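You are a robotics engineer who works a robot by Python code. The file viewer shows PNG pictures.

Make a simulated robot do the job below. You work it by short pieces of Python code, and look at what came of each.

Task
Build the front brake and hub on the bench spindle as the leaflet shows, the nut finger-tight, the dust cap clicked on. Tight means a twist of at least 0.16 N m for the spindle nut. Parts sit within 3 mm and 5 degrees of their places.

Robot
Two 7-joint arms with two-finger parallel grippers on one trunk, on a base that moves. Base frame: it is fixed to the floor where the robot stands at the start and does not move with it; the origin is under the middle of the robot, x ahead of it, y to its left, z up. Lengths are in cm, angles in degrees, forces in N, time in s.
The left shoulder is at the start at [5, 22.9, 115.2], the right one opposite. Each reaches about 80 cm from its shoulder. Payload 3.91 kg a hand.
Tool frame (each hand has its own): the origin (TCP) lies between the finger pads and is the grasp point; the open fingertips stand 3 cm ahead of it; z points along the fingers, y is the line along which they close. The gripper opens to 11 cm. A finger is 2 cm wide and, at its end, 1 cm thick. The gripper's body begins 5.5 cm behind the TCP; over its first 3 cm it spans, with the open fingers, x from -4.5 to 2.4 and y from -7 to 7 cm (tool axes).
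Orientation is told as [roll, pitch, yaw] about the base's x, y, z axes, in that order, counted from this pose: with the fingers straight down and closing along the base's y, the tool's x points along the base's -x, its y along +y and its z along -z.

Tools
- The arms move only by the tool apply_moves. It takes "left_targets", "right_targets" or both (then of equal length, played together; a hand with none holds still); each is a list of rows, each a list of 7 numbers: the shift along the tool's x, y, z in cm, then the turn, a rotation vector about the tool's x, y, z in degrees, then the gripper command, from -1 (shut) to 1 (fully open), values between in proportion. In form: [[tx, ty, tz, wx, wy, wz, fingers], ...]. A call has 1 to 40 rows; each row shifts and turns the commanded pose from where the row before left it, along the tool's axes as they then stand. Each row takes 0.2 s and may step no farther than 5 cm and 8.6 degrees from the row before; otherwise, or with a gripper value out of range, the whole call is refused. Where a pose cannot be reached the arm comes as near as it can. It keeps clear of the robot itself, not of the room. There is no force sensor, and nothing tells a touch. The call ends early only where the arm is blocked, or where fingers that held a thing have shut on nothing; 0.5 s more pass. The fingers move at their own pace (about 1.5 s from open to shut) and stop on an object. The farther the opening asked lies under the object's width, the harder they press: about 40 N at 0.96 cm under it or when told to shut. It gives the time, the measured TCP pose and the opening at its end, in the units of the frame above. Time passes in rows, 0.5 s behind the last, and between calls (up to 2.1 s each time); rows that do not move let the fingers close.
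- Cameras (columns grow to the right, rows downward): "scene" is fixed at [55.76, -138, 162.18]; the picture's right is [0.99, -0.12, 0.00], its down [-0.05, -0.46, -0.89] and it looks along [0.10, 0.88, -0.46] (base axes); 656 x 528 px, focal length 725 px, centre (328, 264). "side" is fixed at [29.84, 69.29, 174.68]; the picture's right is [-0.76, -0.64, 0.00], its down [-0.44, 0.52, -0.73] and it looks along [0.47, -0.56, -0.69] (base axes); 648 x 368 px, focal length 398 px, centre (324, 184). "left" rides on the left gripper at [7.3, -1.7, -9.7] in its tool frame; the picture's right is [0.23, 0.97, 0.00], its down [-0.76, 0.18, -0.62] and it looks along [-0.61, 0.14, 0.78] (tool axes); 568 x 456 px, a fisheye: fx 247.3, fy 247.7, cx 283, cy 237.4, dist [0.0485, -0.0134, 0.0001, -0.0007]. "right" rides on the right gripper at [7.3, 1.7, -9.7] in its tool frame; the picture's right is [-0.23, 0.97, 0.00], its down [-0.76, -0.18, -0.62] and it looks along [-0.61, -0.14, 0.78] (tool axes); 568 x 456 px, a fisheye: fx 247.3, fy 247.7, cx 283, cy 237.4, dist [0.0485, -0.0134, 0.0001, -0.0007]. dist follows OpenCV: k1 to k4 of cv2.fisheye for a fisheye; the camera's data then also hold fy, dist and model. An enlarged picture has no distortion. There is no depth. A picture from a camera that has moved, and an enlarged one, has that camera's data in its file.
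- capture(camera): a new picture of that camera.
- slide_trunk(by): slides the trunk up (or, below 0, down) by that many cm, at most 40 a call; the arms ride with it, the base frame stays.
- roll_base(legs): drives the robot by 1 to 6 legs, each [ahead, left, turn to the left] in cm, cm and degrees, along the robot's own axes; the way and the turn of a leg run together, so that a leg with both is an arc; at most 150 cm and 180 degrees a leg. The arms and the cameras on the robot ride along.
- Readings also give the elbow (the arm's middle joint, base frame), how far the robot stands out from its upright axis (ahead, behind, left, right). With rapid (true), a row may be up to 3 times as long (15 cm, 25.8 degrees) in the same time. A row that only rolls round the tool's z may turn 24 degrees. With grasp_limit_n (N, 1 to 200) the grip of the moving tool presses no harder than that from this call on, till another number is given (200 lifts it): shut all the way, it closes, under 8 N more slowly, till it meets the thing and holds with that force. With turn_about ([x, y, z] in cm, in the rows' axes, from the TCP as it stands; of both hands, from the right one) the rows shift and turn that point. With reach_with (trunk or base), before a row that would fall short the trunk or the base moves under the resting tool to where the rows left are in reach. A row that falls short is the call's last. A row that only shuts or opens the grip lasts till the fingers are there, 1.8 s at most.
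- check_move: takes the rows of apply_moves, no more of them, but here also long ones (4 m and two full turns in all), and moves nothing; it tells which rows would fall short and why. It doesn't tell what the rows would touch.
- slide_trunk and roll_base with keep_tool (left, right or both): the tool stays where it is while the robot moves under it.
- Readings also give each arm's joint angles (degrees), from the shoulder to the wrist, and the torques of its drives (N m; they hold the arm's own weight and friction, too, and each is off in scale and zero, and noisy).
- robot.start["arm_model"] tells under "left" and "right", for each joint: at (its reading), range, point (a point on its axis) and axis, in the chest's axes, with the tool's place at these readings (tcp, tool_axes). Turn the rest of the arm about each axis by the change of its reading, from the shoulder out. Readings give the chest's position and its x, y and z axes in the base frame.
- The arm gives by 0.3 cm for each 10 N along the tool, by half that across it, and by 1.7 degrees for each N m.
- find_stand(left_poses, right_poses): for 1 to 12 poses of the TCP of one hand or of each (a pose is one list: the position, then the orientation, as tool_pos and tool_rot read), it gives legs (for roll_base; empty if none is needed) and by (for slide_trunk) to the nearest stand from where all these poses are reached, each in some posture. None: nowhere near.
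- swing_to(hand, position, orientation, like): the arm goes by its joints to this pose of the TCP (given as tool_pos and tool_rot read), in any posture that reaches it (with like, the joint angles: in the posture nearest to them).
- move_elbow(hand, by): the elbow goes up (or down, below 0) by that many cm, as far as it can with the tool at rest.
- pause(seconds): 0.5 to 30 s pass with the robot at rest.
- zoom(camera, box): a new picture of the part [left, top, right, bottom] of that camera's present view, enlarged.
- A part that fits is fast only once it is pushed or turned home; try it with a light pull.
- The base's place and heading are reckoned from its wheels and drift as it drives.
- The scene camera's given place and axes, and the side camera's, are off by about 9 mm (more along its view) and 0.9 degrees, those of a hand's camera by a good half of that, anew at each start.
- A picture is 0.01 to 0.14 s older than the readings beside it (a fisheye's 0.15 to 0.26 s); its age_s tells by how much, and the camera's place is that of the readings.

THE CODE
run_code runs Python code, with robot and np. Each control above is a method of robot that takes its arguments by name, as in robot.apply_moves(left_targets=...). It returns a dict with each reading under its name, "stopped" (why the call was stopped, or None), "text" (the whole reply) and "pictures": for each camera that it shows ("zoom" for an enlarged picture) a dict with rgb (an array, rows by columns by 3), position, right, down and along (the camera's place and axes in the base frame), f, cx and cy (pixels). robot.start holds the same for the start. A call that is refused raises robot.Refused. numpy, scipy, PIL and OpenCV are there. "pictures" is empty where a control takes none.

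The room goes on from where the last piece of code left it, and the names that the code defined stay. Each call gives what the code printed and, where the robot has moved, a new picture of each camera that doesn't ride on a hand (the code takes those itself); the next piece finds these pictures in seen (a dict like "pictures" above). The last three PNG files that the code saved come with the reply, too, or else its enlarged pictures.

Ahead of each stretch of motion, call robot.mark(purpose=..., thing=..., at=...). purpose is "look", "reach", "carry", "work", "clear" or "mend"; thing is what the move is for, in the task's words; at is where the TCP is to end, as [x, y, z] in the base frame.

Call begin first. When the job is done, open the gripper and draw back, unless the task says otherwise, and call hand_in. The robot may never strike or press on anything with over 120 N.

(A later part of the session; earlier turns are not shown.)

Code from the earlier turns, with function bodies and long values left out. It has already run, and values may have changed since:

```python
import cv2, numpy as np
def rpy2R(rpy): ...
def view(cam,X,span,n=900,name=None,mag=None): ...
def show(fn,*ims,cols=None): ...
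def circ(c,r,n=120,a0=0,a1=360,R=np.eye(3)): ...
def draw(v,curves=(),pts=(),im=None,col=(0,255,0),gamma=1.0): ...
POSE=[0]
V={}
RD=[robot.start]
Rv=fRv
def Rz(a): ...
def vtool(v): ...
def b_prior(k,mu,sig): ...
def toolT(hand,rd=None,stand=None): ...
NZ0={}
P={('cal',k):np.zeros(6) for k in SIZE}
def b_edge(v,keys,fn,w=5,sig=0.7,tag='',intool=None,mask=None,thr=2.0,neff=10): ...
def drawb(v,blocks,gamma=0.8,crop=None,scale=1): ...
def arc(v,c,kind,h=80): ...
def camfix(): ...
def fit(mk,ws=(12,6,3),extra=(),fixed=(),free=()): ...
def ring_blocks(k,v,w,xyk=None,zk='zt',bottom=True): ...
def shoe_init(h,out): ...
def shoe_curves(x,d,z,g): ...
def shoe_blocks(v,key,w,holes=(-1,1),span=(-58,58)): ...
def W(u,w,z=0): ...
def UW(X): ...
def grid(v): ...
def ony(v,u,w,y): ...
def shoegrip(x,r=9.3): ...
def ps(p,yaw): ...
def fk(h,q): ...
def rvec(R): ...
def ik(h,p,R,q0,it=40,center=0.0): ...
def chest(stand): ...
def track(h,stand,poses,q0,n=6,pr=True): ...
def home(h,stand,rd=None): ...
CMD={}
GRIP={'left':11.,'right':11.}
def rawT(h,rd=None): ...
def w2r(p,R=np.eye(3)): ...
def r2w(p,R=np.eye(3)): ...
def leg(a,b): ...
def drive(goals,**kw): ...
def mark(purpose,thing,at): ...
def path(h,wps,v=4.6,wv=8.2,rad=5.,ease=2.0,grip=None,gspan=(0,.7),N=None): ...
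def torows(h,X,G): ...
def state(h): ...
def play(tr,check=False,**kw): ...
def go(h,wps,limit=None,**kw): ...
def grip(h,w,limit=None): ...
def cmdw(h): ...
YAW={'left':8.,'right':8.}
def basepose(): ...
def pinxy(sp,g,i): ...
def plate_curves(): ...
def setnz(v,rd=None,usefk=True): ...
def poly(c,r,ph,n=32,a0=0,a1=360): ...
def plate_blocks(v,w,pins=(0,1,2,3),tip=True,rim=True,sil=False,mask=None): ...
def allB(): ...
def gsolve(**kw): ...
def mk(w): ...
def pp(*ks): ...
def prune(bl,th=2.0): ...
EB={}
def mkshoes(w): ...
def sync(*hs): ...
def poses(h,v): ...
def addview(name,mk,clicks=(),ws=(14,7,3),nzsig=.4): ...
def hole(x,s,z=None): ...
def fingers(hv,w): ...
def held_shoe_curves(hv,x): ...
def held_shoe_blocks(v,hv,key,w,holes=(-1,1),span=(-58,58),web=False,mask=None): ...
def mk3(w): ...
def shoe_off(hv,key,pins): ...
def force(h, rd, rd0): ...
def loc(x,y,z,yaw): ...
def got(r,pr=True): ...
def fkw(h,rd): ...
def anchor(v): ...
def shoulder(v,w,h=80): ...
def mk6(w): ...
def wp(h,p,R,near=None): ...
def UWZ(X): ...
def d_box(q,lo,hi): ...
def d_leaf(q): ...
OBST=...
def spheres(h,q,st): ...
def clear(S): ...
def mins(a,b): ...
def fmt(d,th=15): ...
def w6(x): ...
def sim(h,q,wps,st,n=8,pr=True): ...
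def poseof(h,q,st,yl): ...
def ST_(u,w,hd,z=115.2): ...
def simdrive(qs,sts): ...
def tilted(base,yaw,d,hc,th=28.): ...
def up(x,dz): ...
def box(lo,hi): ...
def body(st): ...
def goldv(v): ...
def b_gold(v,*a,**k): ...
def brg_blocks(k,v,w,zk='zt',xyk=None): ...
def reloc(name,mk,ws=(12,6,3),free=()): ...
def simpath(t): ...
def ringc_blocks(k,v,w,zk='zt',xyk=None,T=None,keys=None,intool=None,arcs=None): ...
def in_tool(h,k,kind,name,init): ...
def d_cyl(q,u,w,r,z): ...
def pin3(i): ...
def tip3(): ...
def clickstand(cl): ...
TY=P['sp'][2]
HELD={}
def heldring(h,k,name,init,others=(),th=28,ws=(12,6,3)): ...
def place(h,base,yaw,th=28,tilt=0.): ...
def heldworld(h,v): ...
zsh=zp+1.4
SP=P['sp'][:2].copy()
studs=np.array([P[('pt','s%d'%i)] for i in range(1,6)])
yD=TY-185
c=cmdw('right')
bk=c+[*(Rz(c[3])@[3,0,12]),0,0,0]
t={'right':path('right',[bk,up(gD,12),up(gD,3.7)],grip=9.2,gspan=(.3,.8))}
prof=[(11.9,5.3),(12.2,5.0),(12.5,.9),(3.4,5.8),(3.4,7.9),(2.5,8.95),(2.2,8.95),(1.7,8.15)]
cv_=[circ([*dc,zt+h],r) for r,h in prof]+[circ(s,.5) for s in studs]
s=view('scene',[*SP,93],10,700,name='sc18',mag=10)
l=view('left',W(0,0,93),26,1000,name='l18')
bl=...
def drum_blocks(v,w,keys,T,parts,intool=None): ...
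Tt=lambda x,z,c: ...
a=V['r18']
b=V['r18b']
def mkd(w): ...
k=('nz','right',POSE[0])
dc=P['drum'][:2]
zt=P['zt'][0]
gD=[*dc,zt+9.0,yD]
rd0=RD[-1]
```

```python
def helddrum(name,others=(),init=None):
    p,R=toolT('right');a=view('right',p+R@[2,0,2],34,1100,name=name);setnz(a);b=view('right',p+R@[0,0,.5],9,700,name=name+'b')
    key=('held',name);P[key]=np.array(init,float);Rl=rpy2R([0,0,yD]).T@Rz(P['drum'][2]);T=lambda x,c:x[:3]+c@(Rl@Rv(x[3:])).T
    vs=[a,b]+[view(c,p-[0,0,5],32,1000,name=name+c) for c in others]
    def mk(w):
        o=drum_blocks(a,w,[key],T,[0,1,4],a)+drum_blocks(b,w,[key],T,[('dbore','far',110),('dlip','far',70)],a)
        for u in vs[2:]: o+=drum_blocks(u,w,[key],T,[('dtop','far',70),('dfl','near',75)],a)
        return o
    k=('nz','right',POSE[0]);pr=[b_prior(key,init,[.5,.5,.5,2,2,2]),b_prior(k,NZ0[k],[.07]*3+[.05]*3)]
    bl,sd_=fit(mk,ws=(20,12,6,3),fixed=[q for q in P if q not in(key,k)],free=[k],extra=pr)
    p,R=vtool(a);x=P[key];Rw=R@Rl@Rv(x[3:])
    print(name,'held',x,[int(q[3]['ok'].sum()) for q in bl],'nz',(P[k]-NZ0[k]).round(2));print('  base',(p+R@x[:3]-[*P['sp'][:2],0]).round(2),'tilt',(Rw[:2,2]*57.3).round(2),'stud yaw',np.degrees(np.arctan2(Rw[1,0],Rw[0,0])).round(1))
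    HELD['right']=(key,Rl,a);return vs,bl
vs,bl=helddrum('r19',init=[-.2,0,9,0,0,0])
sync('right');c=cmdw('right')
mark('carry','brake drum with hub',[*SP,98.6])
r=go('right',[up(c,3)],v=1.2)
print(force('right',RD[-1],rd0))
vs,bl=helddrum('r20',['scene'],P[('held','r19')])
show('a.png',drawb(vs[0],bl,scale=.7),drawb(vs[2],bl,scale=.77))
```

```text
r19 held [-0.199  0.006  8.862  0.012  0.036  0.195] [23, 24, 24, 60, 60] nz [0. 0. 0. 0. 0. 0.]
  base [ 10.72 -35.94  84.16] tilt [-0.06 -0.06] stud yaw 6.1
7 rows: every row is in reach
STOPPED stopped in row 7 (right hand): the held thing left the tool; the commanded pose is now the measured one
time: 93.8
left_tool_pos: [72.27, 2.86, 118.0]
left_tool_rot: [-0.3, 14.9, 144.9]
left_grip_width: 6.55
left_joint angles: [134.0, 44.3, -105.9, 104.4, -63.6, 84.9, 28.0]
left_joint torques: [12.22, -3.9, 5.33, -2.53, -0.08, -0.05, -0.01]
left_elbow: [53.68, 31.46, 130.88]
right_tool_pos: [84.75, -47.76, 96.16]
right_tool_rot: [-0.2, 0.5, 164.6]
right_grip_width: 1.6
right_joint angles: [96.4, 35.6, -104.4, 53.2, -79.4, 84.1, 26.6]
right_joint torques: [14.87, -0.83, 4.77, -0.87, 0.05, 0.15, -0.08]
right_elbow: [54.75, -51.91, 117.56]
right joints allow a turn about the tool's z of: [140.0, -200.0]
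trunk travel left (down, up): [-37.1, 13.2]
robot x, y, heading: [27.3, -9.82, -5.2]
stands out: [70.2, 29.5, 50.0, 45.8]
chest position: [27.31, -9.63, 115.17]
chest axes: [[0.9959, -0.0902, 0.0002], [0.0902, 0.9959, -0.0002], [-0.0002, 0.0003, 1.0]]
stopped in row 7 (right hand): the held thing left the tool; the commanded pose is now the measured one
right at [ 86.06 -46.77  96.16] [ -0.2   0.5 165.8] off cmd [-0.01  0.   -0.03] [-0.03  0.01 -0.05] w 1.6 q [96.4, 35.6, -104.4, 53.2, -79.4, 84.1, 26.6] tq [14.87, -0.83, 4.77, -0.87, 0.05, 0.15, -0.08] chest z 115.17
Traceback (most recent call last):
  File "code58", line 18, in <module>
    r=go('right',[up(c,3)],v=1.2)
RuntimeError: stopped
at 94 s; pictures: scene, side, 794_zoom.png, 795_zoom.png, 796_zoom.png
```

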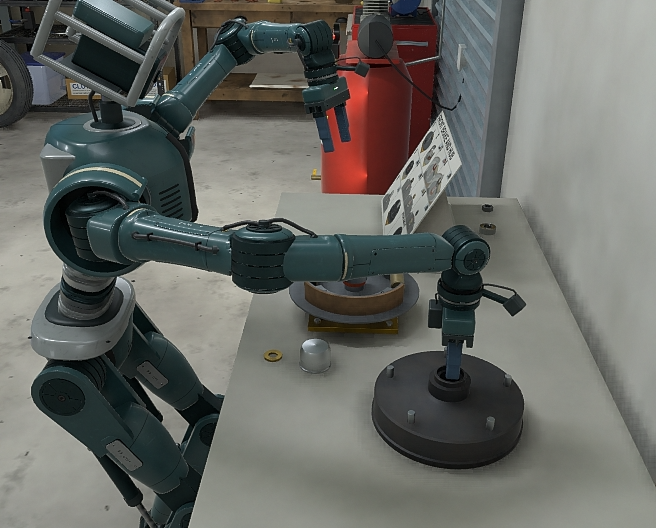

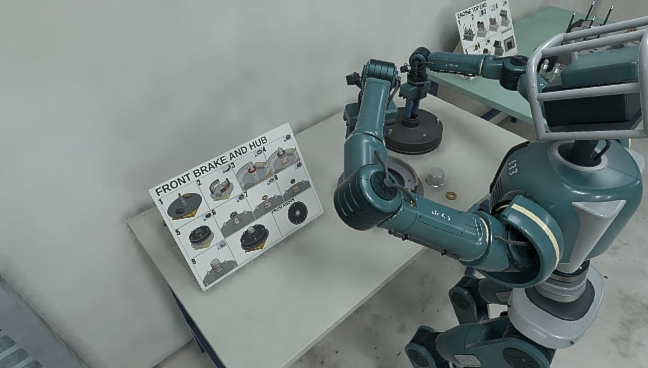

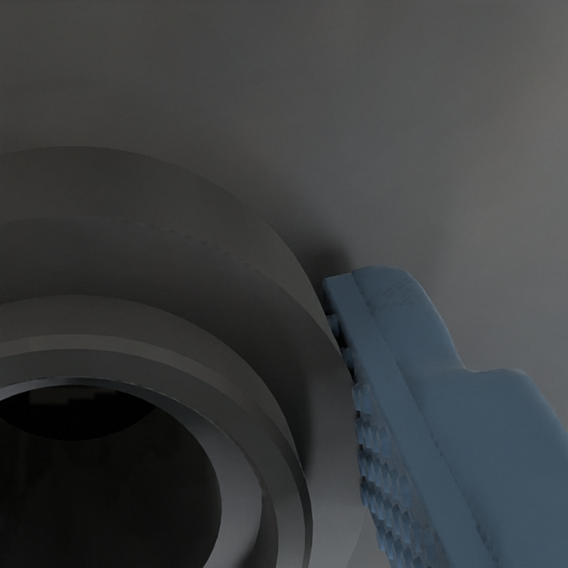

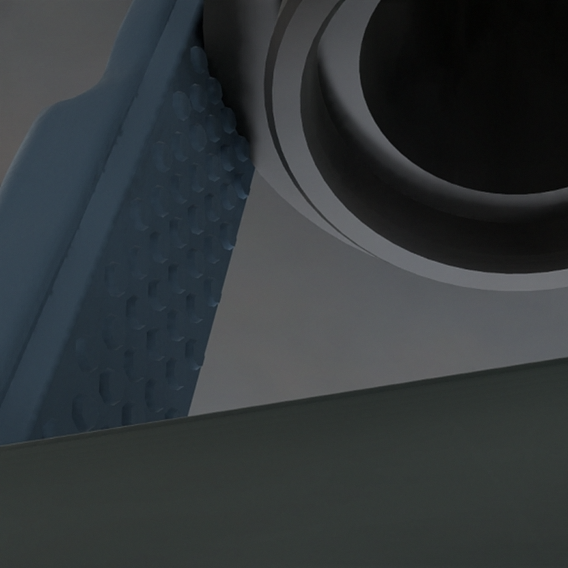

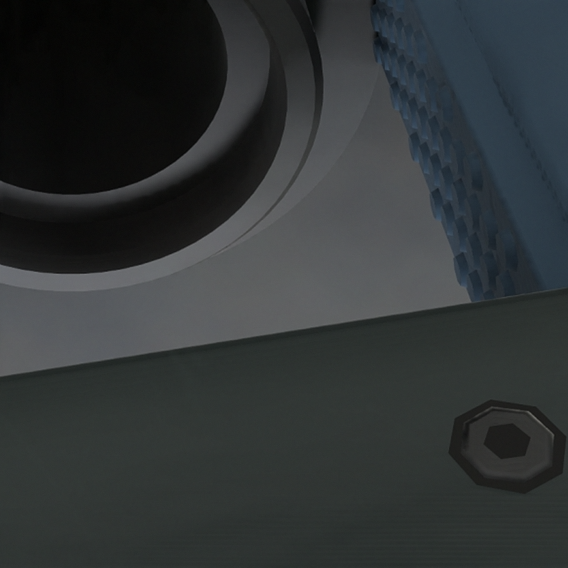

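```python
a=view('right',[*dc,zt+7],34,1100,name='r21');setnz(a);s=view('scene',[*dc,zt+5],30,1100,name='sc21');d=view('side',[*dc,zt+5],30,800,name='sd21')
P['drum2']=P['drum'].copy()
o=[('dtop','far',70),('dfl','near',75)]
bl,_=fit(lambda w:drum_blocks(a,w,['drum2','zt'],Tt,[0,1,4])+drum_blocks(s,w,['drum2','zt'],Tt,o+[0,2,3,4])+drum_blocks(d,w,['drum2','zt'],Tt,o),ws=(20,12,6,3),fixed=[q for q in P if q!='drum2'])
print(P['drum'],P['drum2']);print([(rd['time'],rd['right_grip_width']) for rd in RD[-4:]])
show('a.png',drawb(a,bl,scale=.7),drawb(s,bl,scale=.7))
print(RD[-2]['text'])
```

```text
[ 85.783 -46.801   6.189] [ 85.795 -46.899   5.041]
[(89.4, 9.22), (90.5, 8.16), (91.6, 6.54), (93.8, 1.6)]
time: 91.6
left_tool_pos: [72.39, 2.85, 118.03]
left_tool_rot: [-0.3, 14.9, 144.9]
left_grip_width: 6.55
left_joint angles: [134.1, 44.3, -105.8, 104.4, -63.6, 84.9, 28.0]
left_joint torques: [11.67, -3.4, 5.24, -2.36, -0.1, -0.09, 0.0]
left_elbow: [53.68, 31.46, 130.88]
right_tool_pos: [84.74, -47.78, 93.03]
right_tool_rot: [-0.1, 0.1, 164.7]
right_grip_width: 6.54
right_joint angles: [93.4, 35.1, -105.2, 52.4, -79.6, 81.2, 26.2]
right_joint torques: [15.1, -2.24, 5.12, 0.18, 0.4, -0.06, -0.03]
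right_elbow: [55.29, -51.64, 116.19]
right joints allow a turn about the tool's z of: [150.0, -190.0]
trunk travel left (down, up): [-37.2, 13.1]
robot x, y, heading: [27.3, -9.82, -5.2]
stands out: [70.2, 29.5, 49.9, 45.6]
chest position: [27.32, -9.68, 115.16]
chest axes: [[0.9959, -0.0904, 0.0], [0.0904, 0.9959, 0.0003], [-0.0001, -0.0003, 1.0]]
at 94 s; pictures: a.png
```

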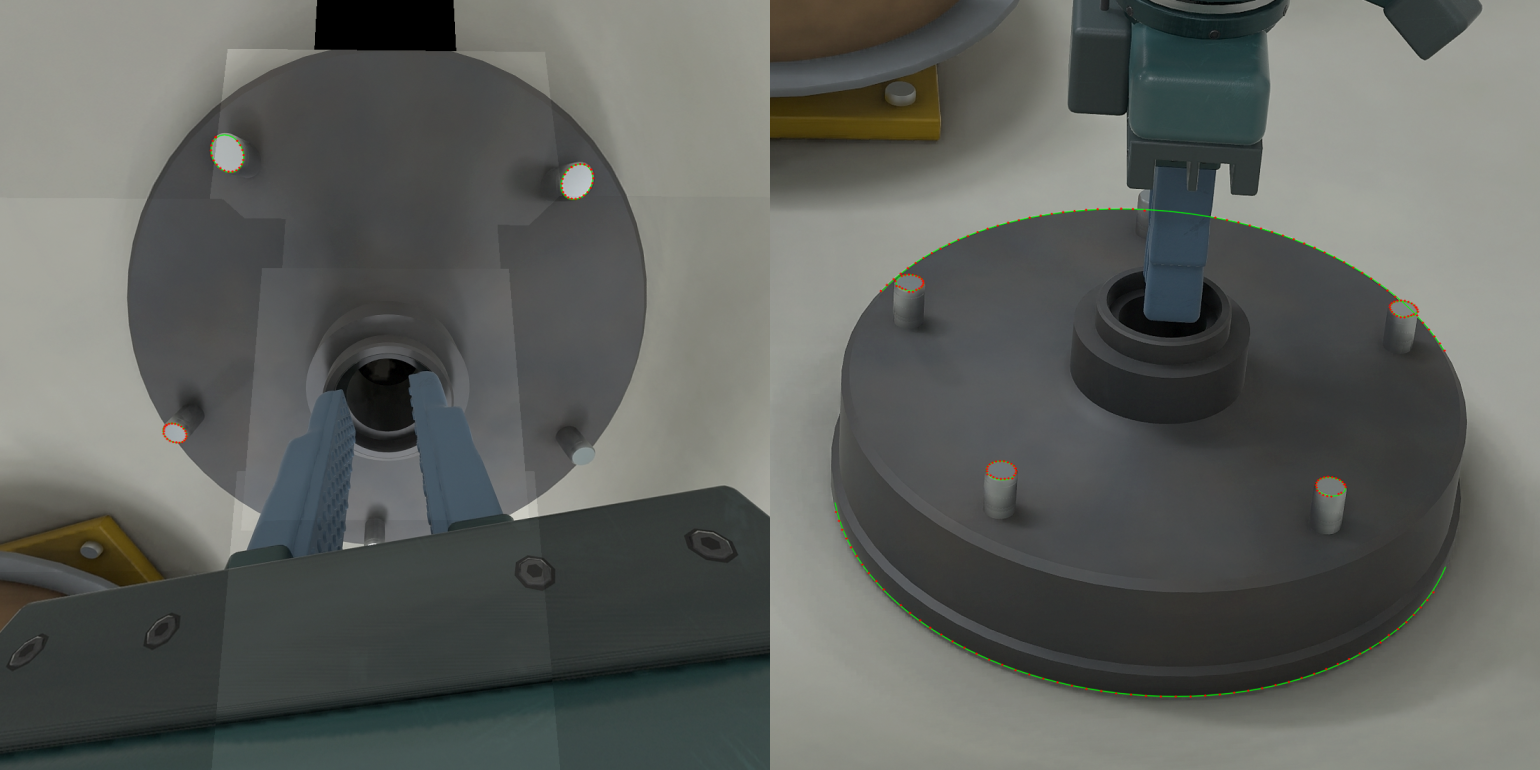

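```python
dc=P['drum2'][:2];gD=[*dc,zt+9.0,yD];GRIP['right']=1.6
mark('mend','brake drum with hub',gD)
r=grip('right',8.4)
sync('right')
r=go('right',[gD],v=1.6)
rdfree=RD[-1]
r=grip('right',0,limit=100);rd0=RD[-1]
vs,bl=helddrum('r22',init=[0,0,8.95,0,0,-1])
c=cmdw('right')
r=go('right',[up(c,.8)],v=.4)
print(force('right',RD[-1],rdfree))
vs,bl=helddrum('r23',['scene'],P[('held','r22')])
show('a.png',drawb(vs[1],bl),drawb(vs[2],bl,scale=.7))
```

```text
right at [ 86.09 -46.67  96.08] [ -0.4   0.2 165.8] off cmd [ 0.02  0.1  -0.11] [ 0.24  0.26 -0.05] w 8.43 q [96.3, 35.5, -104.3, 53.0, -79.3, 84.2, 26.5] tq [15.25, -1.05, 4.69, -0.64, -0.03, 0.06, -0.07] chest z 115.16
7 rows: every row is in reach
right at [ 85.75 -47.15  93.04] [  0.2   0.5 166.3] off cmd [-0.04 -0.25 -0.01] [-0.31 -0.44  0.14] w 8.43 q [93.5, 36.1, -104.9, 53.8, -80.4, 81.1, 26.4] tq [15.24, -1.23, 4.83, -0.67, 0.04, 0.17, -0.1] chest z 115.16
right at [ 85.83 -46.88  92.98] [  0.    0.2 166.5] off cmd [ 0.04  0.02 -0.07] [-0.05 -0.19  0.34] w 6.48 q [93.4, 35.9, -104.8, 53.8, -80.3, 81.1, 26.3] tq [15.14, 0.8, 4.04, -1.61, -0.43, 0.3, 0.2] chest z 115.16
r22 held [-0.018 -0.016  8.938  0.225  0.225 -1.46 ] [23, 24, 24, 60, 60] nz [0. 0. 0. 0. 0. 0.]
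  base [ 10.74 -36.03  84.12] tilt [-0.03 -0.1 ] stud yaw 5.1
7 rows: every row is in reach
right at [ 85.84 -46.89  92.98] [ -0.1   0.1 166.5] off cmd [ 0.04  0.01 -0.87] [ 0.07 -0.12  0.34] w 6.48 q [93.6, 36.1, -104.7, 54.2, -80.4, 81.2, 26.5] tq [21.82, 0.39, 7.45, -2.5, -0.33, 0.7, 0.2] chest z 115.07
[  2.2   2.7 -13. ]
r23 held [-0.008 -0.004  8.936  0.109  0.196 -1.502] [23, 24, 24, 60, 60, 55, 49] nz [-0.03 -0.05 -0.11 -0.03  0.02  0.  ]
  base [ 10.68 -36.07  84.05] tilt [-0.03 -0.03] stud yaw 5.0
at 100 s; pictures: scene, side, a.png
```

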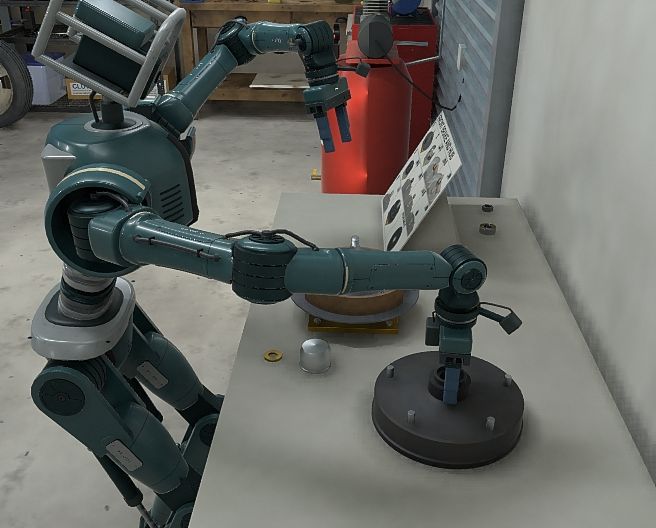

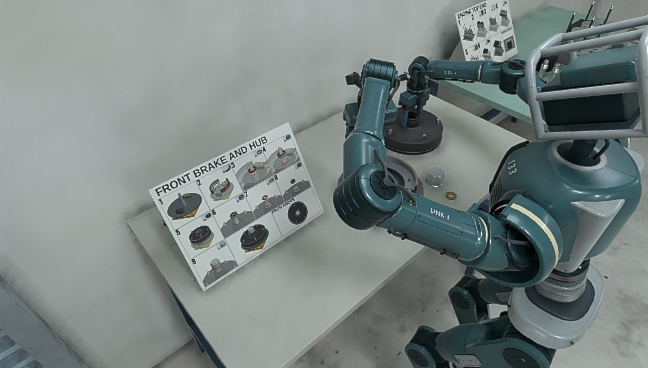

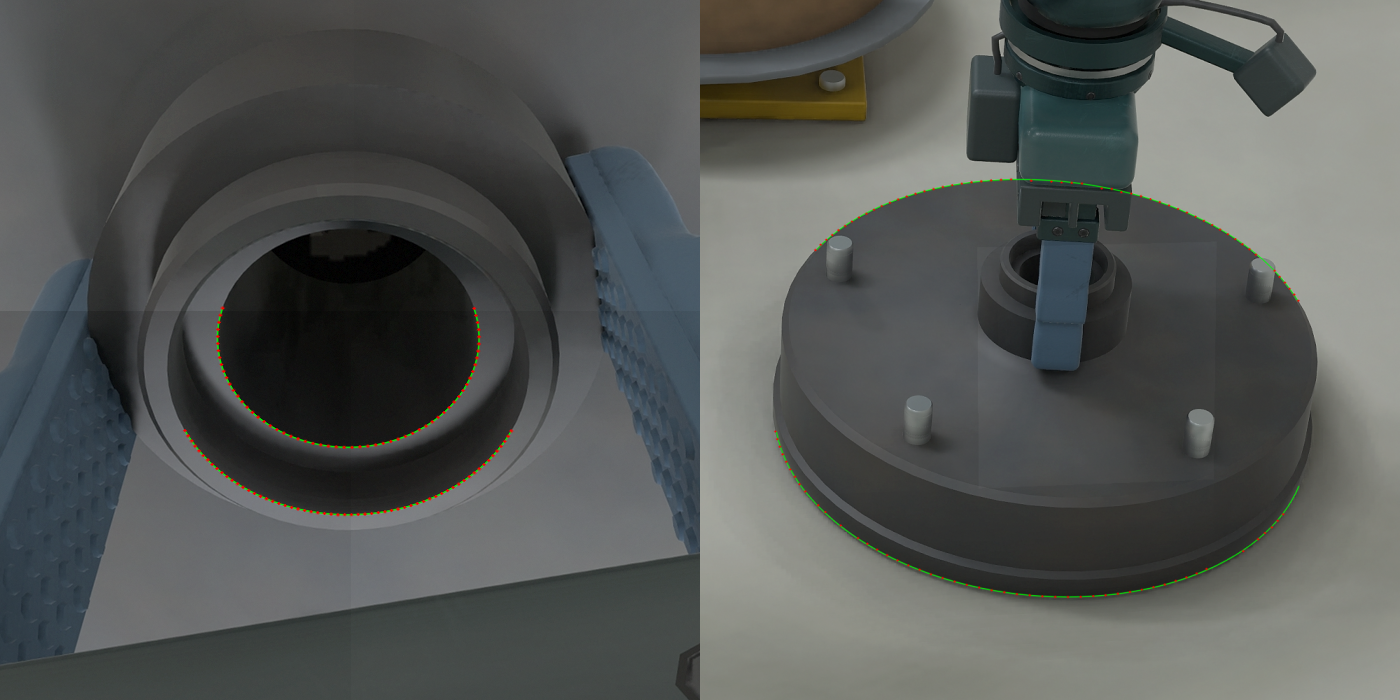

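```python
r=go('right',[up(cmdw('right'),.8)],v=.4)
print(force('right',RD[-1],rdfree))
vs,bl=helddrum('r24',['scene'],P[('held','r23')])
show('a.png',drawb(vs[1],bl,scale=.5))
```

```text
7 rows: every row is in reach
right at [ 85.75 -46.9   93.12] [  0.   -0.1 166.7] off cmd [-0.05 -0.   -1.53] [0.02 0.1  0.54] w 6.47 q [93.8, 36.5, -104.7, 55.0, -80.4, 81.5, 26.9] tq [28.73, 1.33, 10.46, -2.29, -0.32, 1.34, 0.23] chest z 115.15
[  5.7   3.1 -27. ]
r24 held [ 0.031 -0.012  8.965  0.038 -0.084 -1.751] [23, 24, 24, 60, 60, 55, 48] nz [ 0.05 -0.1  -0.1  -0.02 -0.    0.  ]
  base [ 10.57 -36.1   84.05] tilt [-0.02 -0.02] stud yaw 4.8
at 101 s; pictures: scene, side, a.png
```

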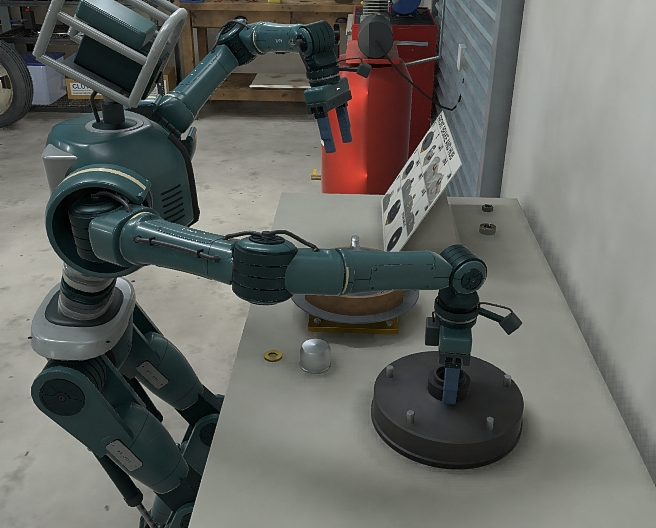

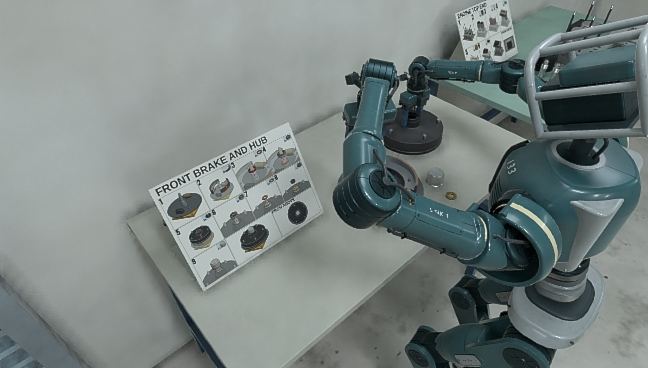

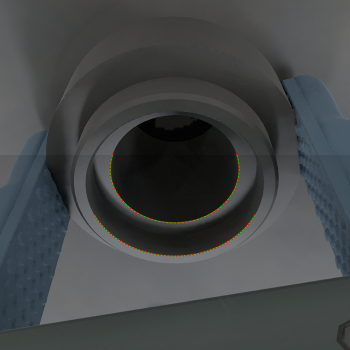

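```python
r=go('right',[up(cmdw('right'),.7)],v=.3)
print(force('right',RD[-1],rdfree))
vs,bl=helddrum('r25',['scene'],P[('held','r24')])
show('a.png',drawb(vs[1],bl,scale=.5))
```

```text
7 rows: every row is in reach
right at [ 85.74 -46.94  93.15] [  0.1  -0.4 166.5] off cmd [-0.06 -0.04 -2.2 ] [-0.    0.41  0.34] w 6.48 q [93.8, 36.3, -104.7, 54.6, -80.2, 82.0, 26.7] tq [34.31, 1.27, 12.76, -4.0, -0.71, 1.07, 0.18] chest z 115.15
[  3.3   4.7 -36.3]
r25 held [ 0.071 -0.015  8.979 -0.041 -0.429 -1.767] [23, 24, 24, 60, 60, 55, 46] nz [ 0.1  -0.1  -0.09 -0.03 -0.02  0.  ]
  base [ 10.55 -36.14  84.07] tilt [ 0.04 -0.02] stud yaw 4.8
at 103 s; pictures: scene, side, a.png
```

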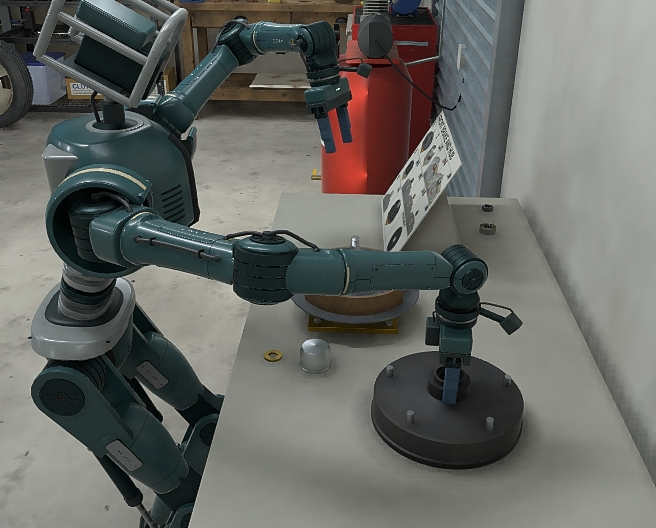

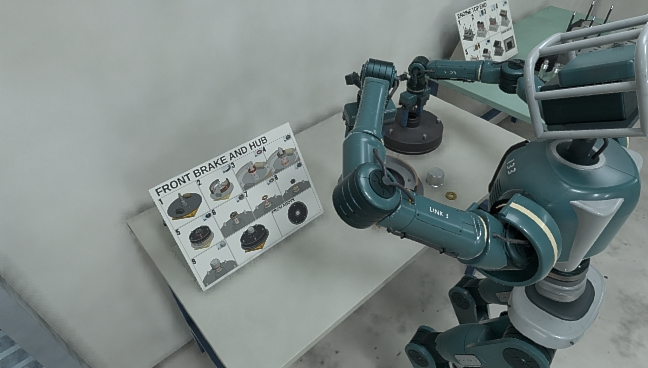

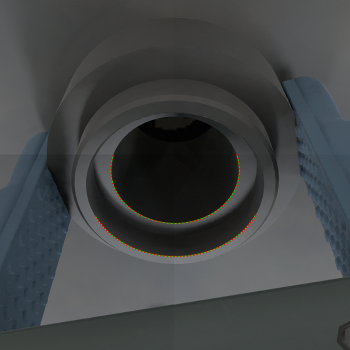

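```python
r=go('right',[up(cmdw('right'),.6)],v=.25)
print(force('right',RD[-1],rdfree))
vs,bl=helddrum('r26',['scene'],P[('held','r25')])
show('a.png',drawb(vs[1],bl,scale=.5))
```

```text
7 rows: every row is in reach
right at [ 85.67 -47.11  93.31] [  0.2  -0.9 166.4] off cmd [-0.13 -0.21 -2.64] [0.02 0.92 0.24] w 6.48 q [94.1, 36.2, -104.7, 54.3, -80.0, 82.7, 26.6] tq [36.99, 0.6, 13.95, -4.02, -0.7, 0.79, 0.08] chest z 115.25
[  1.6   4.1 -40.4]
r26 held [ 0.144 -0.027  9.264 -0.107 -0.945 -1.936] [23, 24, 24, 60, 60, 53, 50] nz [ 0.09 -0.09 -0.08 -0.01 -0.01  0.  ]
  base [ 10.48 -36.22  84.05] tilt [-0.02 -0.02] stud yaw 4.5
at 104 s; pictures: scene, side, a.png
```

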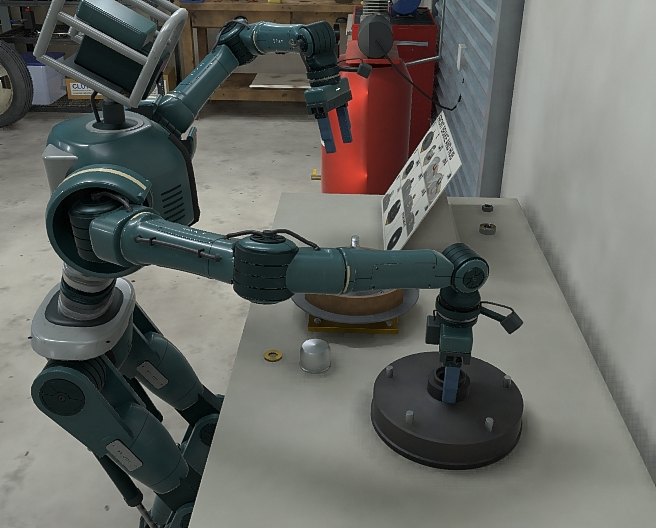

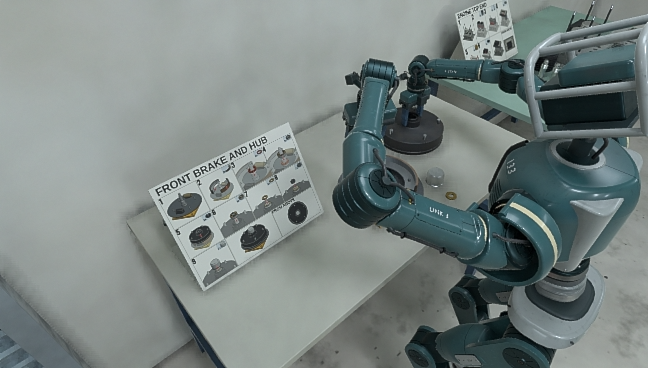

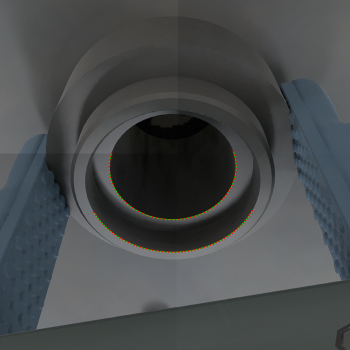

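```python
c=cmdw('right');c[2]=93.4
r=go('right',[c],v=1.5,tail=False)
r=grip('right',10,limit=200)
a=view('right',[*dc,zt+7],34,1100,name='r27');setnz(a);s=view('scene',[*dc,zt+5],30,1100,name='sc27');d=view('side',[*dc,zt+5],30,800,name='sd27')
P['drum2']=np.array([SP[0]+10.48,SP[1]-36.22,4.5]);o=[('dtop','far',70),('dfl','near',75)]
bl,_=fit(lambda w:drum_blocks(a,w,['drum2','zt'],Tt,[0,1,4])+drum_blocks(s,w,['drum2','zt'],Tt,o+[0,2,3,4])+drum_blocks(d,w,['drum2','zt'],Tt,o),ws=(20,12,6,3),fixed=[q for q in P if q!='drum2'])
print(P['drum2'],[int(q[3]['ok'].sum()) for q in bl]);dc=P['drum2'][:2]
def two(base,beta,th=65):
    b=np.array(base,float)
    return {'left':tilted(b+[0,0,5.8],TY+beta,-.1,.15,th),'right':w6([*(b+[0,0,8.95]),TY+beta-270])}
OBST['cap']=lambda q:d_cyl(q,-6.9,-20.1,3,88.4)
def trystand(u,w,hd,b0,b1,z=115.2):
    st=ST_(u,w,hd,z);print('stand',u,w,hd,'beta',b0,b1)
    W_=[two([*dc,zt+6],b0),two([*dc,zt],b0),two([*dc,104.5],b0),two([*SP,104.5],b1),two([*SP,89.6],b1)]
    for h,yl_ in(('left',150),('right',-190)):
        q=RD[-1][h+'_joint angles'];sim(h,q,[poseof(h,q,st,yl_)]+[x[h] for x in W_],st)
trystand(-40,-10,0,150,136.6)
trystand(-40,-12,8,135,121.6)
```

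```text
4 rows: every row is in reach
right at [ 85.67 -47.11  93.31] [  0.2  -0.9 166.4] off cmd [-0.13 -0.21 -0.09] [0.02 0.92 0.24] w 6.47 q [93.3, 35.3, -104.3, 52.2, -80.0, 82.8, 25.5] tq [17.41, -1.79, 6.33, -1.51, -0.51, -1.4, 0.33] chest z 115.15
right at [ 85.98 -47.01  93.4 ] [  0.1   0.1 166.4] off cmd [ 0.18 -0.11  0.  ] [-0.12 -0.07  0.24] w 9.95 q [93.5, 35.7, -104.2, 53.0, -80.4, 81.9, 25.9] tq [14.87, -0.3, 4.64, -0.28, -0.03, 0.01, -0.01] chest z 115.08
[ 85.618 -47.039   4.536] [20, 21, 24, 53, 51, 23, 21, 24, 22, 42, 49]
stand -40 -10 0 beta 150 136.6
   left q [  99.  -17. -118.   73. -150.   47.  104.] err 0.0 marg 6 elbow [ -6.   2. 119.] {'table': 12.2, 'spindle': 10.5, 'plate': 10.2, 'cap': 13.3}
   left q [  91.  -19. -122.   68. -158.   47.  108.] err 0.0 marg 4 elbow [ -6.   1. 115.] {'table': 6.2, 'spindle': 6.6, 'plate': 5.8, 'cap': 7.6}
   left q [ 116.  -13. -109.   75. -128.   47.   88.] err 0.0 marg 5 elbow [ -8.   4. 128.] {'table': 8.8, 'spindle': 8.2, 'plate': 7.8, 'cap': 10.0}
   left q [ 144.   66. -133.  144. -129.   29.   66.] err 2.0 marg 0 elbow [-26.  41. 126.] {'spindle': 9.9}
   left q [  65.   70.  -89.  144. -164.   35.   63.] err 3.3 marg 0 elbow [-24.  41. 110.] {'table': 11.0, 'spindle': 0.1, 'plate': -0.3}
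   right q [ 100.   37. -101.   74.  -81.   87.  -24.] err 0.0 marg 28 elbow [ -9. -50. 119.] {'table': 7.7}
   right q [  94.   37. -103.   74.  -84.   81.  -24.] err 0.0 marg 29 elbow [ -9. -50. 117.] {'table': 6.5}
   right q [112.  33. -97.  64. -75. 103. -28.] err 0.0 marg 12 elbow [-10. -48. 125.] {'table': 9.1}
   right q [117.  -4. -91.  74. -63.  95.  32.] err 0.0 marg 13 elbow [ -8. -29. 129.] {'spindle': 9.9}
   right q [ 105.   -3. -102.   84.  -74.   79.   37.] err 0.0 marg 20 elbow [ -5. -29. 123.] {'table': 12.0, 'spindle': 1.5, 'plate': 0.7}
stand -40 -12 8 beta 135 121.6
   left q [  92.  -14. -110.   70. -152.   28.   82.] err 0.0 marg 9 elbow [ -8.   6. 115.] {'table': 12.2, 'spindle': 6.7, 'plate': 8.5, 'cap': 13.8}
   left q [  82.  -14. -110.   65. -163.   26.   84.] err 0.0 marg 1 elbow [ -8.   6. 110.] {'table': 6.2, 'spindle': 2.5, 'plate': 3.2, 'cap': 8.3}
   left q [ 115.  -13. -109.   72. -119.   25.   69.] err 0.0 marg 6 elbow [-10.   6. 127.] {'table': 8.8, 'spindle': 4.1, 'plate': 5.4, 'cap': 10.6}
   left q [ 154.   47. -147.  131. -142.  -11.   73.] err 4.1 marg 0 elbow [-30.  35. 134.] {'spindle': 9.7}
   left q [ 104.   60. -127.  129. -158.    3.   59.] err 1.7 marg 0 elbow [-25.  39. 118.] {'leaf': 13.1, 'table': 11.8, 'spindle': 1.7, 'plate': 0.5}
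   right q [ 102.   49. -103.   84.  -82.   87.   -3.] err 0.0 marg 28 elbow [ -8. -53. 119.] {'wall': 13.8, 'table': 7.7}
   right q [  96.   49. -105.   84.  -85.   80.   -2.] err 0.0 marg 29 elbow [ -7. -53. 117.] {'table': 6.5}
   right q [115.  44. -98.  75. -75. 104.  -6.] err 0.0 marg 11 elbow [ -8. -51. 125.] {'table': 9.1}
   right q [118.   3. -93.  79. -63.  94.  53.] err 0.0 marg 12 elbow [ -5. -30. 129.] {'spindle': 9.8}
   right q [ 105.    3. -103.   88.  -74.   79.   58.] err 0.0 marg 23 elbow [ -2. -30. 123.] {'table': 12.0, 'spindle': 1.5, 'plate': 0.7}
at 106 s; pictures: scene, side, 989_zoom.png, 990_zoom.png, 991_zoom.png
```

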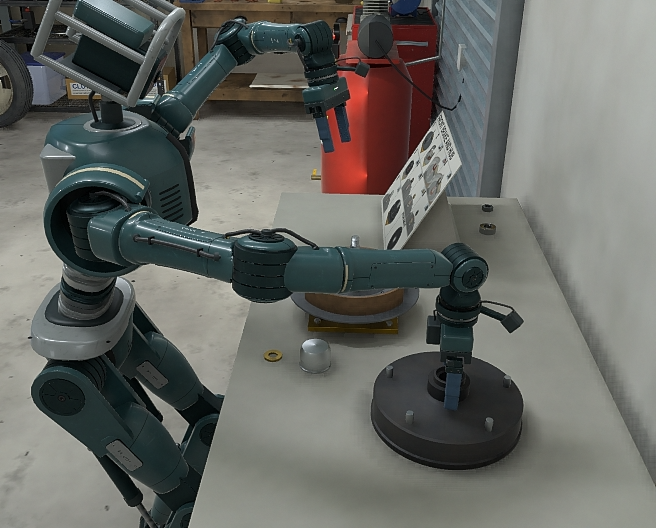

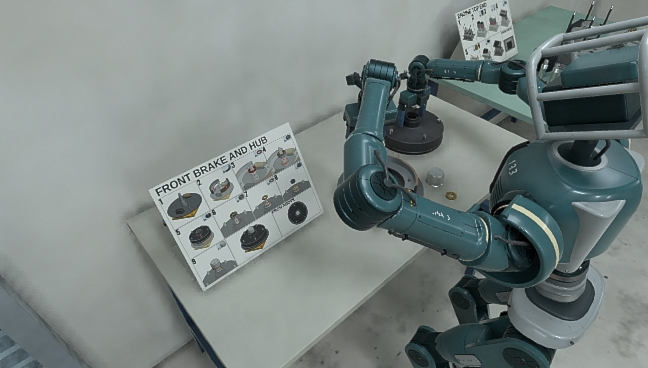

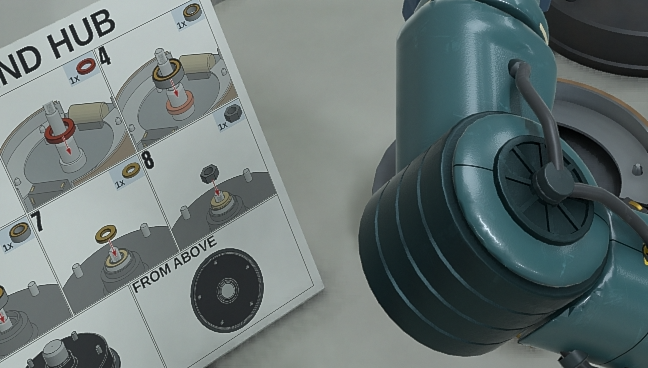

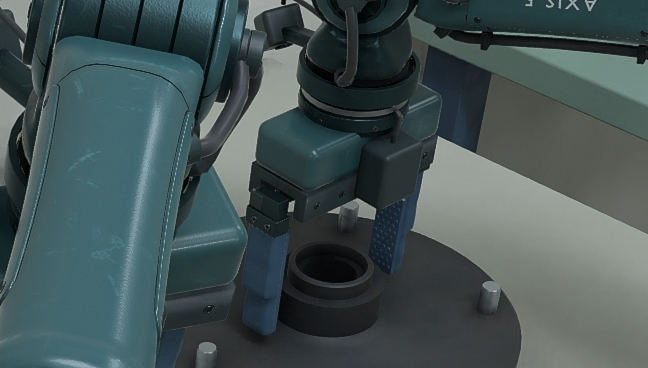

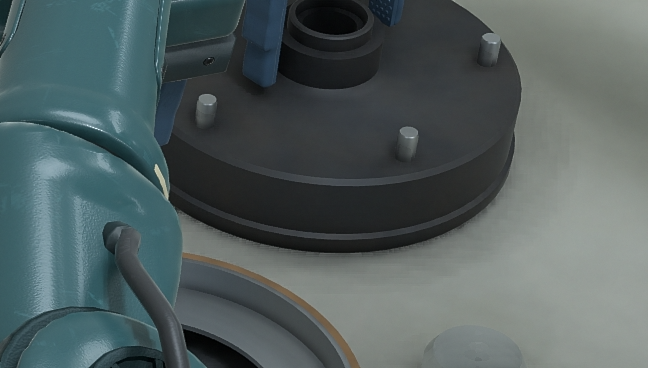

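```python
import itertools,time
def evalstand(u,w,hd,b0,z,th=65,n=3):
    st=ST_(u,w,hd,z);c,Rc=chest(st);b1=b0-13.4
    W_=[two([*dc,zt+6],b0,th),two([*dc,zt],b0,th),two([*dc,105.5],b0,th),two([*SP,105.5],b1,th),two([*SP,89.6],b1,th)]
    res={}
    for h,yl_ in(('left',150),('right',-190)):
        q=np.array(RD[-1][h+'_joint angles']);ws=[poseof(h,q,st,yl_)]+[x[h] for x in W_];mm=99;me=0;j6=99;cl=99
        for i,(a,b) in enumerate(zip(ws,ws[1:])):
            for s in np.linspace(0,1,n+1)[1:]:
                x=a+(b-a)*s;q,e,m=ik(h,Rc.T@(x[:3]-c),Rc.T@rpy2R([x[4],x[5],x[3]]),q,it=8);me=max(me,e);mm=min(mm,m);j6=min(j6,abs(q[5]))
                if me>2: return None
            if h=='left' and i==1: S=spheres(h,q,st);cl=(OBST['spindle'](UWZ(S[:,:3]))-S[:,3]).min()
        res[h]=(round(mm),round(j6),round(cl,1))
    return res
t0=time.time();out=[]
for u,w,hd,z in itertools.product((-50,-46,-42),(-18,-13,-8),(-5,5,15),(115.2,108)):
    r_=evalstand(u,w,hd,139,z)
    if r_: out.append((min(r_['left'][0],r_['right'][0],r_['left'][1]-5,r_['left'][2]*4),u,w,hd,z,r_))
    if time.time()-t0>100: print('cut');break
for o_ in sorted(out,key=lambda x:-x[0])[:12]: print(str(o_).replace('np.float64',''))
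print(time.time()-t0,evalstand(*UW(basepose()),basepose()[2]-TY,139,115.2))
```

```text
(3, -42, -13, 5, 108, {'left': (12, 9, (2.9)), 'right': (3, 86, 99)})
(2, -46, -18, 15, 108, {'left': (4, 17, (6.8)), 'right': (2, 86, 99)})
(2, -46, -13, 5, 108, {'left': (9, 11, (4.7)), 'right': (2, 86, 99)})
(2, -42, -18, 5, 108, {'left': (9, 18, (2.4)), 'right': (2, 86, 99)})
(2, -42, -18, 15, 108, {'left': (9, 17, (4.4)), 'right': (2, 86, 99)})
(2, -42, -8, -5, 108, {'left': (2, 19, (2.4)), 'right': (2, 86, 99)})
(2, -42, -8, 5, 108, {'left': (2, 11, (3.7)), 'right': (2, 86, 99)})
(0, -42, -13, -5, 115.2, {'left': (0, 9, (2.8)), 'right': (5, 82, 99)})
(0, -42, -13, -5, 108, {'left': (4, 19, (1.9)), 'right': (0, 86, 99)})
(0, -42, -13, 15, 108, {'left': (0, 11, (4.3)), 'right': (0, 86, 99)})
(0, -42, -8, -5, 115.2, {'left': (0, 16, (3.4)), 'right': (11, 81, 99)})
(-2, -42, -8, 5, 115.2, {'left': (0, 3, (4.6)), 'right': (10, 79, 99)})
0.8545794486999512 None
at 106 s; pictures: none, as the robot has not moved
```

```python
sync();YAW['left']=basepose()[2]+150
vd=np.array(loc(56,0,96,0)[:3])
for th in(65,68):
  for beta in(135,):
    w_=two(vd,beta,th);out_=w_['left']+[*(Rz(TY+beta)@[9,0,5]),0,0,0]
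    XR,GR=path('right',[up(cmdw('right'),15),w_['right']],grip=6.5,v=14,wv=24);XL,GL=path('left',[out_+[-5,10,0,0,0,0],out_,w_['left']],grip=6.5,v=3,wv=8)
    t={'right':(XR,GR),'left':(XL,GL)};print(th,beta);play(t,check=True)
for lx,ly,beta,z in((58,-2,130,115.2),(58,-8,130,115.2),(56,-10,128,110),(58,-8,120,110),(58,-8,170,115.2),(60,-14,170,115.2)):
    hd=10;c0=UW(dc)-Rz(hd)[:2,:2]@[lx,ly];st=ST_(*c0,hd,z);b0=beta+hd;print(lx,ly,beta,z,c0)
    W_=[two([*dc,zt+6],b0),two([*dc,zt],b0),two([*dc,105],b0),two([*dc,89.6],b0)]
    for h,yl_ in(('left',150),('right',-190)):
        q=RD[-1][h+'_joint angles'];sim(h,q,[poseof(h,q,st,yl_)]+[x[h] for x in W_],st)
```

```text
65 135
17 rows: every row is in reach
68 135
18 rows: every row is in reach
58 -2 130 115.2 [-41.518 -42.27 ]
   left q [  88.   34. -103.   99. -145.   18.   56.] err 0.0 marg 19 elbow [-17.   1. 114.] {'table': 12.2, 'spindle': 10.1, 'plate': 8.9, 'cap': 13.5}
   left q [  76.   33.  -99.   94. -155.   17.   57.] err 0.0 marg 9 elbow [-17.   1. 109.] {'table': 6.2, 'spindle': 7.8, 'plate': 3.6, 'cap': 7.9}
   left q [ 121.   30. -120.  100. -108.   13.   46.] err 0.0 marg 13 elbow [-19.  -1. 129.] {'table': 8.9, 'spindle': 8.5, 'plate': 5.8, 'cap': 10.3}
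   left q [  87.   34. -104.   99. -147.   18.   58.] err 0.0 marg 17 elbow [-17.   1. 113.] {'table': 11.8, 'spindle': 9.9, 'plate': 8.5, 'cap': 13.1}
   right q [ 97.   3. -99.  50. -79.  88.   6.] err 0.0 marg 26 elbow [ -2. -58. 119.] {'wall': 14.4, 'table': 7.7}
   right q [  92.    2. -102.   50.  -81.   82.    6.] err 0.0 marg 25 elbow [ -2. -58. 116.] {'table': 6.5}
   right q [110.  -5. -95.  33. -74. 103.  -2.] err 0.0 marg 12 elbow [ -5. -55. 125.] {'table': 9.1}
   right q [ 97.   3. -99.  50. -79.  87.   6.] err 0.0 marg 14 elbow [ -2. -58. 118.] {'table': 12.0}
58 -8 130 115.2 [-42.56  -36.361]
   left q [  88.   24. -103.   94. -151.   22.   65.] err 0.0 marg 13 elbow [-15.   3. 114.] {'table': 12.2, 'spindle': 9.0, 'plate': 8.7, 'cap': 13.5}
   left q [  77.   23. -100.   90. -160.   21.   65.] err 0.0 marg 4 elbow [-15.   2. 108.] {'table': 6.2, 'spindle': 6.5, 'plate': 3.3, 'cap': 7.9}
   left q [ 117.   22. -114.   96. -117.   18.   56.] err 0.0 marg 8 elbow [-17.   1. 128.] {'table': 8.9, 'spindle': 7.3, 'plate': 5.6, 'cap': 10.3}
   left q [  87.   24. -104.   94. -152.   22.   66.] err 0.0 marg 12 elbow [-15.   3. 113.] {'table': 11.8, 'spindle': 8.8, 'plate': 8.4, 'cap': 13.1}
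   right q [  98.   13. -100.   59.  -79.   87.    5.] err 0.0 marg 28 elbow [ -3. -58. 119.] {'table': 7.7}
   right q [  92.   13. -102.   59.  -82.   82.    5.] err 0.0 marg 28 elbow [ -3. -57. 116.] {'table': 6.5}
   right q [110.   7. -95.  45. -74. 103.  -1.] err 0.0 marg 12 elbow [ -5. -55. 126.] {'table': 9.1}
   right q [  98.   13. -100.   59.  -79.   87.    5.] err 0.0 marg 15 elbow [ -3. -58. 119.] {'table': 12.0}
56 -10 128 110 [-40.937 -34.045]
   left q [  96.   23. -104.   98. -142.   25.   63.] err 0.0 marg 22 elbow [-13.   4. 112.] {'table': 12.2, 'spindle': 7.3, 'plate': 8.2, 'cap': 13.6}
   left q [  85.   22. -102.   96. -153.   24.   65.] err 0.0 marg 11 elbow [-13.   4. 107.] {'table': 6.2, 'spindle': 4.2, 'plate': 2.6, 'cap': 8.0}
   left q [ 124.   20. -113.   95. -100.   19.   45.] err 0.0 marg 15 elbow [-17.   2. 126.] {'table': 8.9, 'spindle': 5.2, 'plate': 5.0, 'cap': 10.4}
   left q [  96.   22. -105.   98. -144.   24.   66.] err 0.0 marg 20 elbow [-13.   4. 113.] {'table': 11.8, 'spindle': 7.3, 'plate': 8.0, 'cap': 13.2}
   right q [103.  18. -98.  66. -77.  92.   9.] err 0.0 marg 23 elbow [ -2. -58. 117.] {'wall': 13.9, 'table': 3.1}
   right q [  98.   19. -100.   69.  -80.   86.   11.] err 0.0 marg 24 elbow [ -1. -59. 114.] {'table': 6.5}
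   right q [116.  10. -94.  48. -72. 108.   1.] err 0.0 marg 7 elbow [ -4. -54. 123.] {'table': 9.1}
   right q [103.  18. -98.  67. -77.  91.  10.] err 0.0 marg 10 elbow [ -2. -58. 116.] {'table': 12.0}
58 -8 120 110 [-42.56  -36.361]
   left q [  98.   25. -108.   91. -102.   11.   21.] err 0.0 marg 35 elbow [-15.   3. 114.] {'table': 12.2, 'spindle': 8.0, 'plate': 8.1, 'cap': 14.3}
   left q [  88.   24. -105.   88. -115.   10.   25.] err 0.0 marg 39 elbow [-15.   3. 108.] {'table': 6.2, 'spindle': 4.7, 'plate': 2.7, 'cap': 8.9}
   left q [111.  25. -99.  87. -74.  26.   3.] err 0.0 marg 37 elbow [-17.   3. 120.] {'table': 8.9, 'spindle': 5.9, 'plate': 5.0, 'cap': 11.2}
   left q [ 100.   24. -112.   91. -104.    8.   25.] err 0.0 marg 34 elbow [-15.   3. 115.] {'table': 11.8, 'spindle': 8.3, 'plate': 7.9, 'cap': 13.9}
   right q [103.  12. -98.  56. -77.  92.  14.] err 0.0 marg 23 elbow [ -3. -57. 116.] {'table': 3.1}
   right q [  97.   13. -100.   59.  -79.   86.   15.] err 0.0 marg 24 elbow [ -3. -58. 114.] {'table': 6.5}
   right q [115.   2. -95.  33. -73. 109.   3.] err 0.0 marg 6 elbow [ -6. -52. 123.] {'table': 9.1}
   right q [102.  12. -98.  57. -77.  92.  14.] err 0.0 marg 9 elbow [ -3. -57. 116.] {'table': 12.0}
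58 -8 170 115.2 [-42.56  -36.361]
   left q [ 104.   -1. -122.   94. -150.   66.  116.] err 0.0 marg 14 elbow [-11. -10. 122.] {'table': 12.2, 'plate': 13.3}
   left q [  97.   -3. -126.   89. -157.   66.  120.] err 0.0 marg 7 elbow [-11. -11. 118.] {'table': 6.2, 'plate': 13.2, 'cap': 11.5}
   left q [ 120.    4. -112.   95. -131.   64.  100.] err 0.0 marg 10 elbow [-15.  -8. 130.] {'table': 8.9, 'plate': 14.8, 'cap': 13.4}
   left q [ 104.   -1. -123.   94. -151.   66.  116.] err 0.0 marg 13 elbow [-11. -10. 122.] {'table': 11.8}
   right q [ 97.  13. -99.  59. -80.  88. -35.] err 0.0 marg 27 elbow [ -3. -58. 119.] {'table': 7.7}
   right q [  92.   13. -101.   59.  -83.   82.  -35.] err 0.0 marg 28 elbow [ -3. -58. 116.] {'table': 6.5}
   right q [110.   7. -94.  45. -75. 103. -41.] err 0.0 marg 12 elbow [ -5. -55. 126.] {'table': 9.1}
   right q [ 97.  13. -99.  59. -81.  87. -35.] err 0.0 marg 14 elbow [ -3. -58. 119.] {'table': 12.0}
60 -14 170 115.2 [-45.571 -30.8  ]
   left q [ 103.  -12. -123.   78. -144.   61.  113.] err 0.0 marg 11 elbow [-14. -10. 121.] {'table': 12.2, 'spindle': 12.7, 'plate': 11.7}
   left q [  96.  -15. -128.   73. -150.   60.  117.] err 0.0 marg 8 elbow [-14. -11. 117.] {'table': 6.2, 'plate': 13.5, 'cap': 11.5}
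   left q [ 119.   -8. -113.   79. -126.   61.   97.] err 0.0 marg 10 elbow [-17.  -8. 129.] {'table': 8.9, 'plate': 15.0, 'cap': 13.4}
   left q [ 103.  -12. -124.   78. -144.   61.  114.] err 0.0 marg 11 elbow [-14. -10. 121.] {'table': 11.8}
   right q [ 97.  18. -99.  56. -81.  88. -43.] err 0.0 marg 27 elbow [ -6. -55. 119.] {'table': 7.7}
   right q [  92.   18. -101.   56.  -83.   82.  -43.] err 0.0 marg 28 elbow [ -6. -55. 116.] {'table': 6.5}
   right q [110.  12. -95.  41. -76. 104. -49.] err 0.0 marg 11 elbow [ -7. -52. 125.] {'table': 9.1}
   right q [ 97.  18. -99.  56. -81.  88. -43.] err 0.0 marg 13 elbow [ -6. -55. 118.] {'table': 12.0}
at 106 s; pictures: scene, side
```

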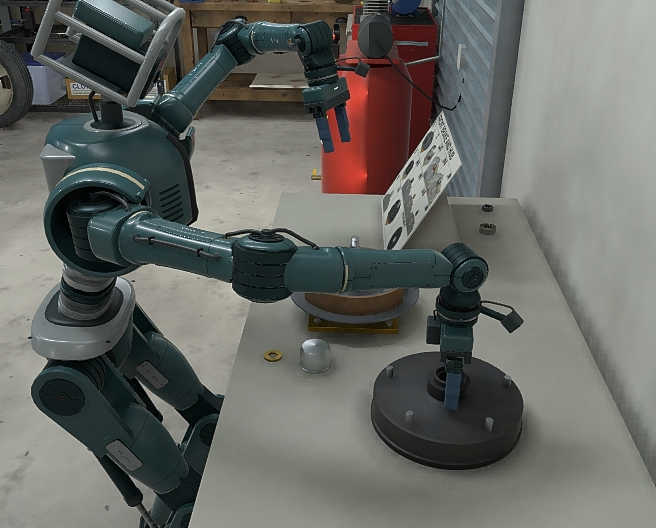

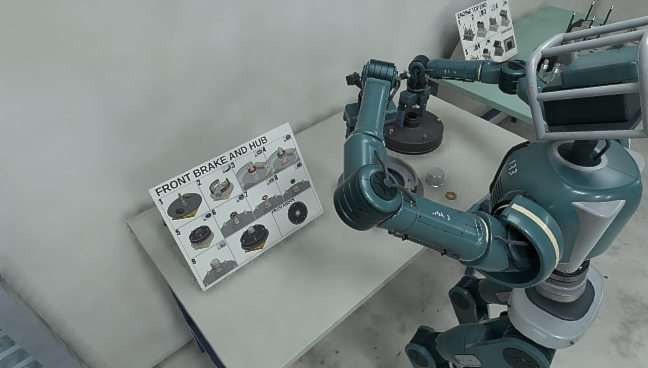

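```python
stn=[*basepose(),115.2];hdn=stn[2]-TY
c0=UW(dc)-Rz(10)[:2,:2]@[59,-10];st5=ST_(*c0,10,115.2);print(c0)
vd=np.array(loc(59,-10,zt+8,0)[:3]);w_=two(vd,hdn+172)
preR=up(w_['right'],6);preL=w_['left']+[*(Rz(TY+hdn+172)@[9,0,6]),0,0,0]
GRIP['right']=10
t={'right':path('right',[up(cmdw('right'),9),preR],grip=8.4,tail=False),'left':path('left',[preL],grip=8.6,tail=False,N=15)};simpath(t)
mark('reach','brake drum with hub',[*dc,zt+9])
if play(t,check=True):
    play(t)
    qs={h:RD[-1][h+'_joint angles'] for h in CMD};simdrive(qs,[stn,st5]);s6=[*st5[:3],107.2];print(fmt(clear(np.vstack([spheres(h,q,s6) for h,q in qs.items()]+[body(s6)]))))
```

```text
[-43.892 -34.566]
right 15 rows q [104.  12. -96.  52. -78.  96. -42.] err 0.00 marg 19 {'table': 8.2, 'spindle': 12.6, 'plate': 9.4}
left 15 rows q [ 121.   -3. -117.  109. -134.   75.  121.] err 0.00 marg 20 {'spindle': 5.4, 'plate': 8.9}
arms apart 4.3
15 rows: every row is in reach
right at [ 85.94 -23.91 106.91] [  -0.3   -0.1 -102.1] off cmd [-0.14  0.14 -0.09] [-0.04  0.31 -0.13] w 8.36 q [104.0, 11.9, -96.1, 51.6, -77.2, 96.3, -42.2] tq [16.19, 0.31, 4.51, -0.57, 0.02, 0.03, 0.0] chest z 115.11
left at [ 75.21 -21.71 106.16] [ -0.1  64.9 167.7] off cmd [ 0.07  0.02 -0.01] [ 0.06  0.09 -0.23] w 8.48 q [120.1, -2.6, -116.3, 108.6, -134.9, 75.6, 119.8] tq [12.66, 2.44, 4.46, -1.77, -0.71, 0.5, -0.05] chest z 115.11
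   leg [ -1. -28.   5.] {'table': 11.9, 'spindle': 7.7, 'plate': 9.1, 'cap': 16.0}
{'table': 9.1, 'cap': 12.0}
at 110 s; pictures: scene, side
```

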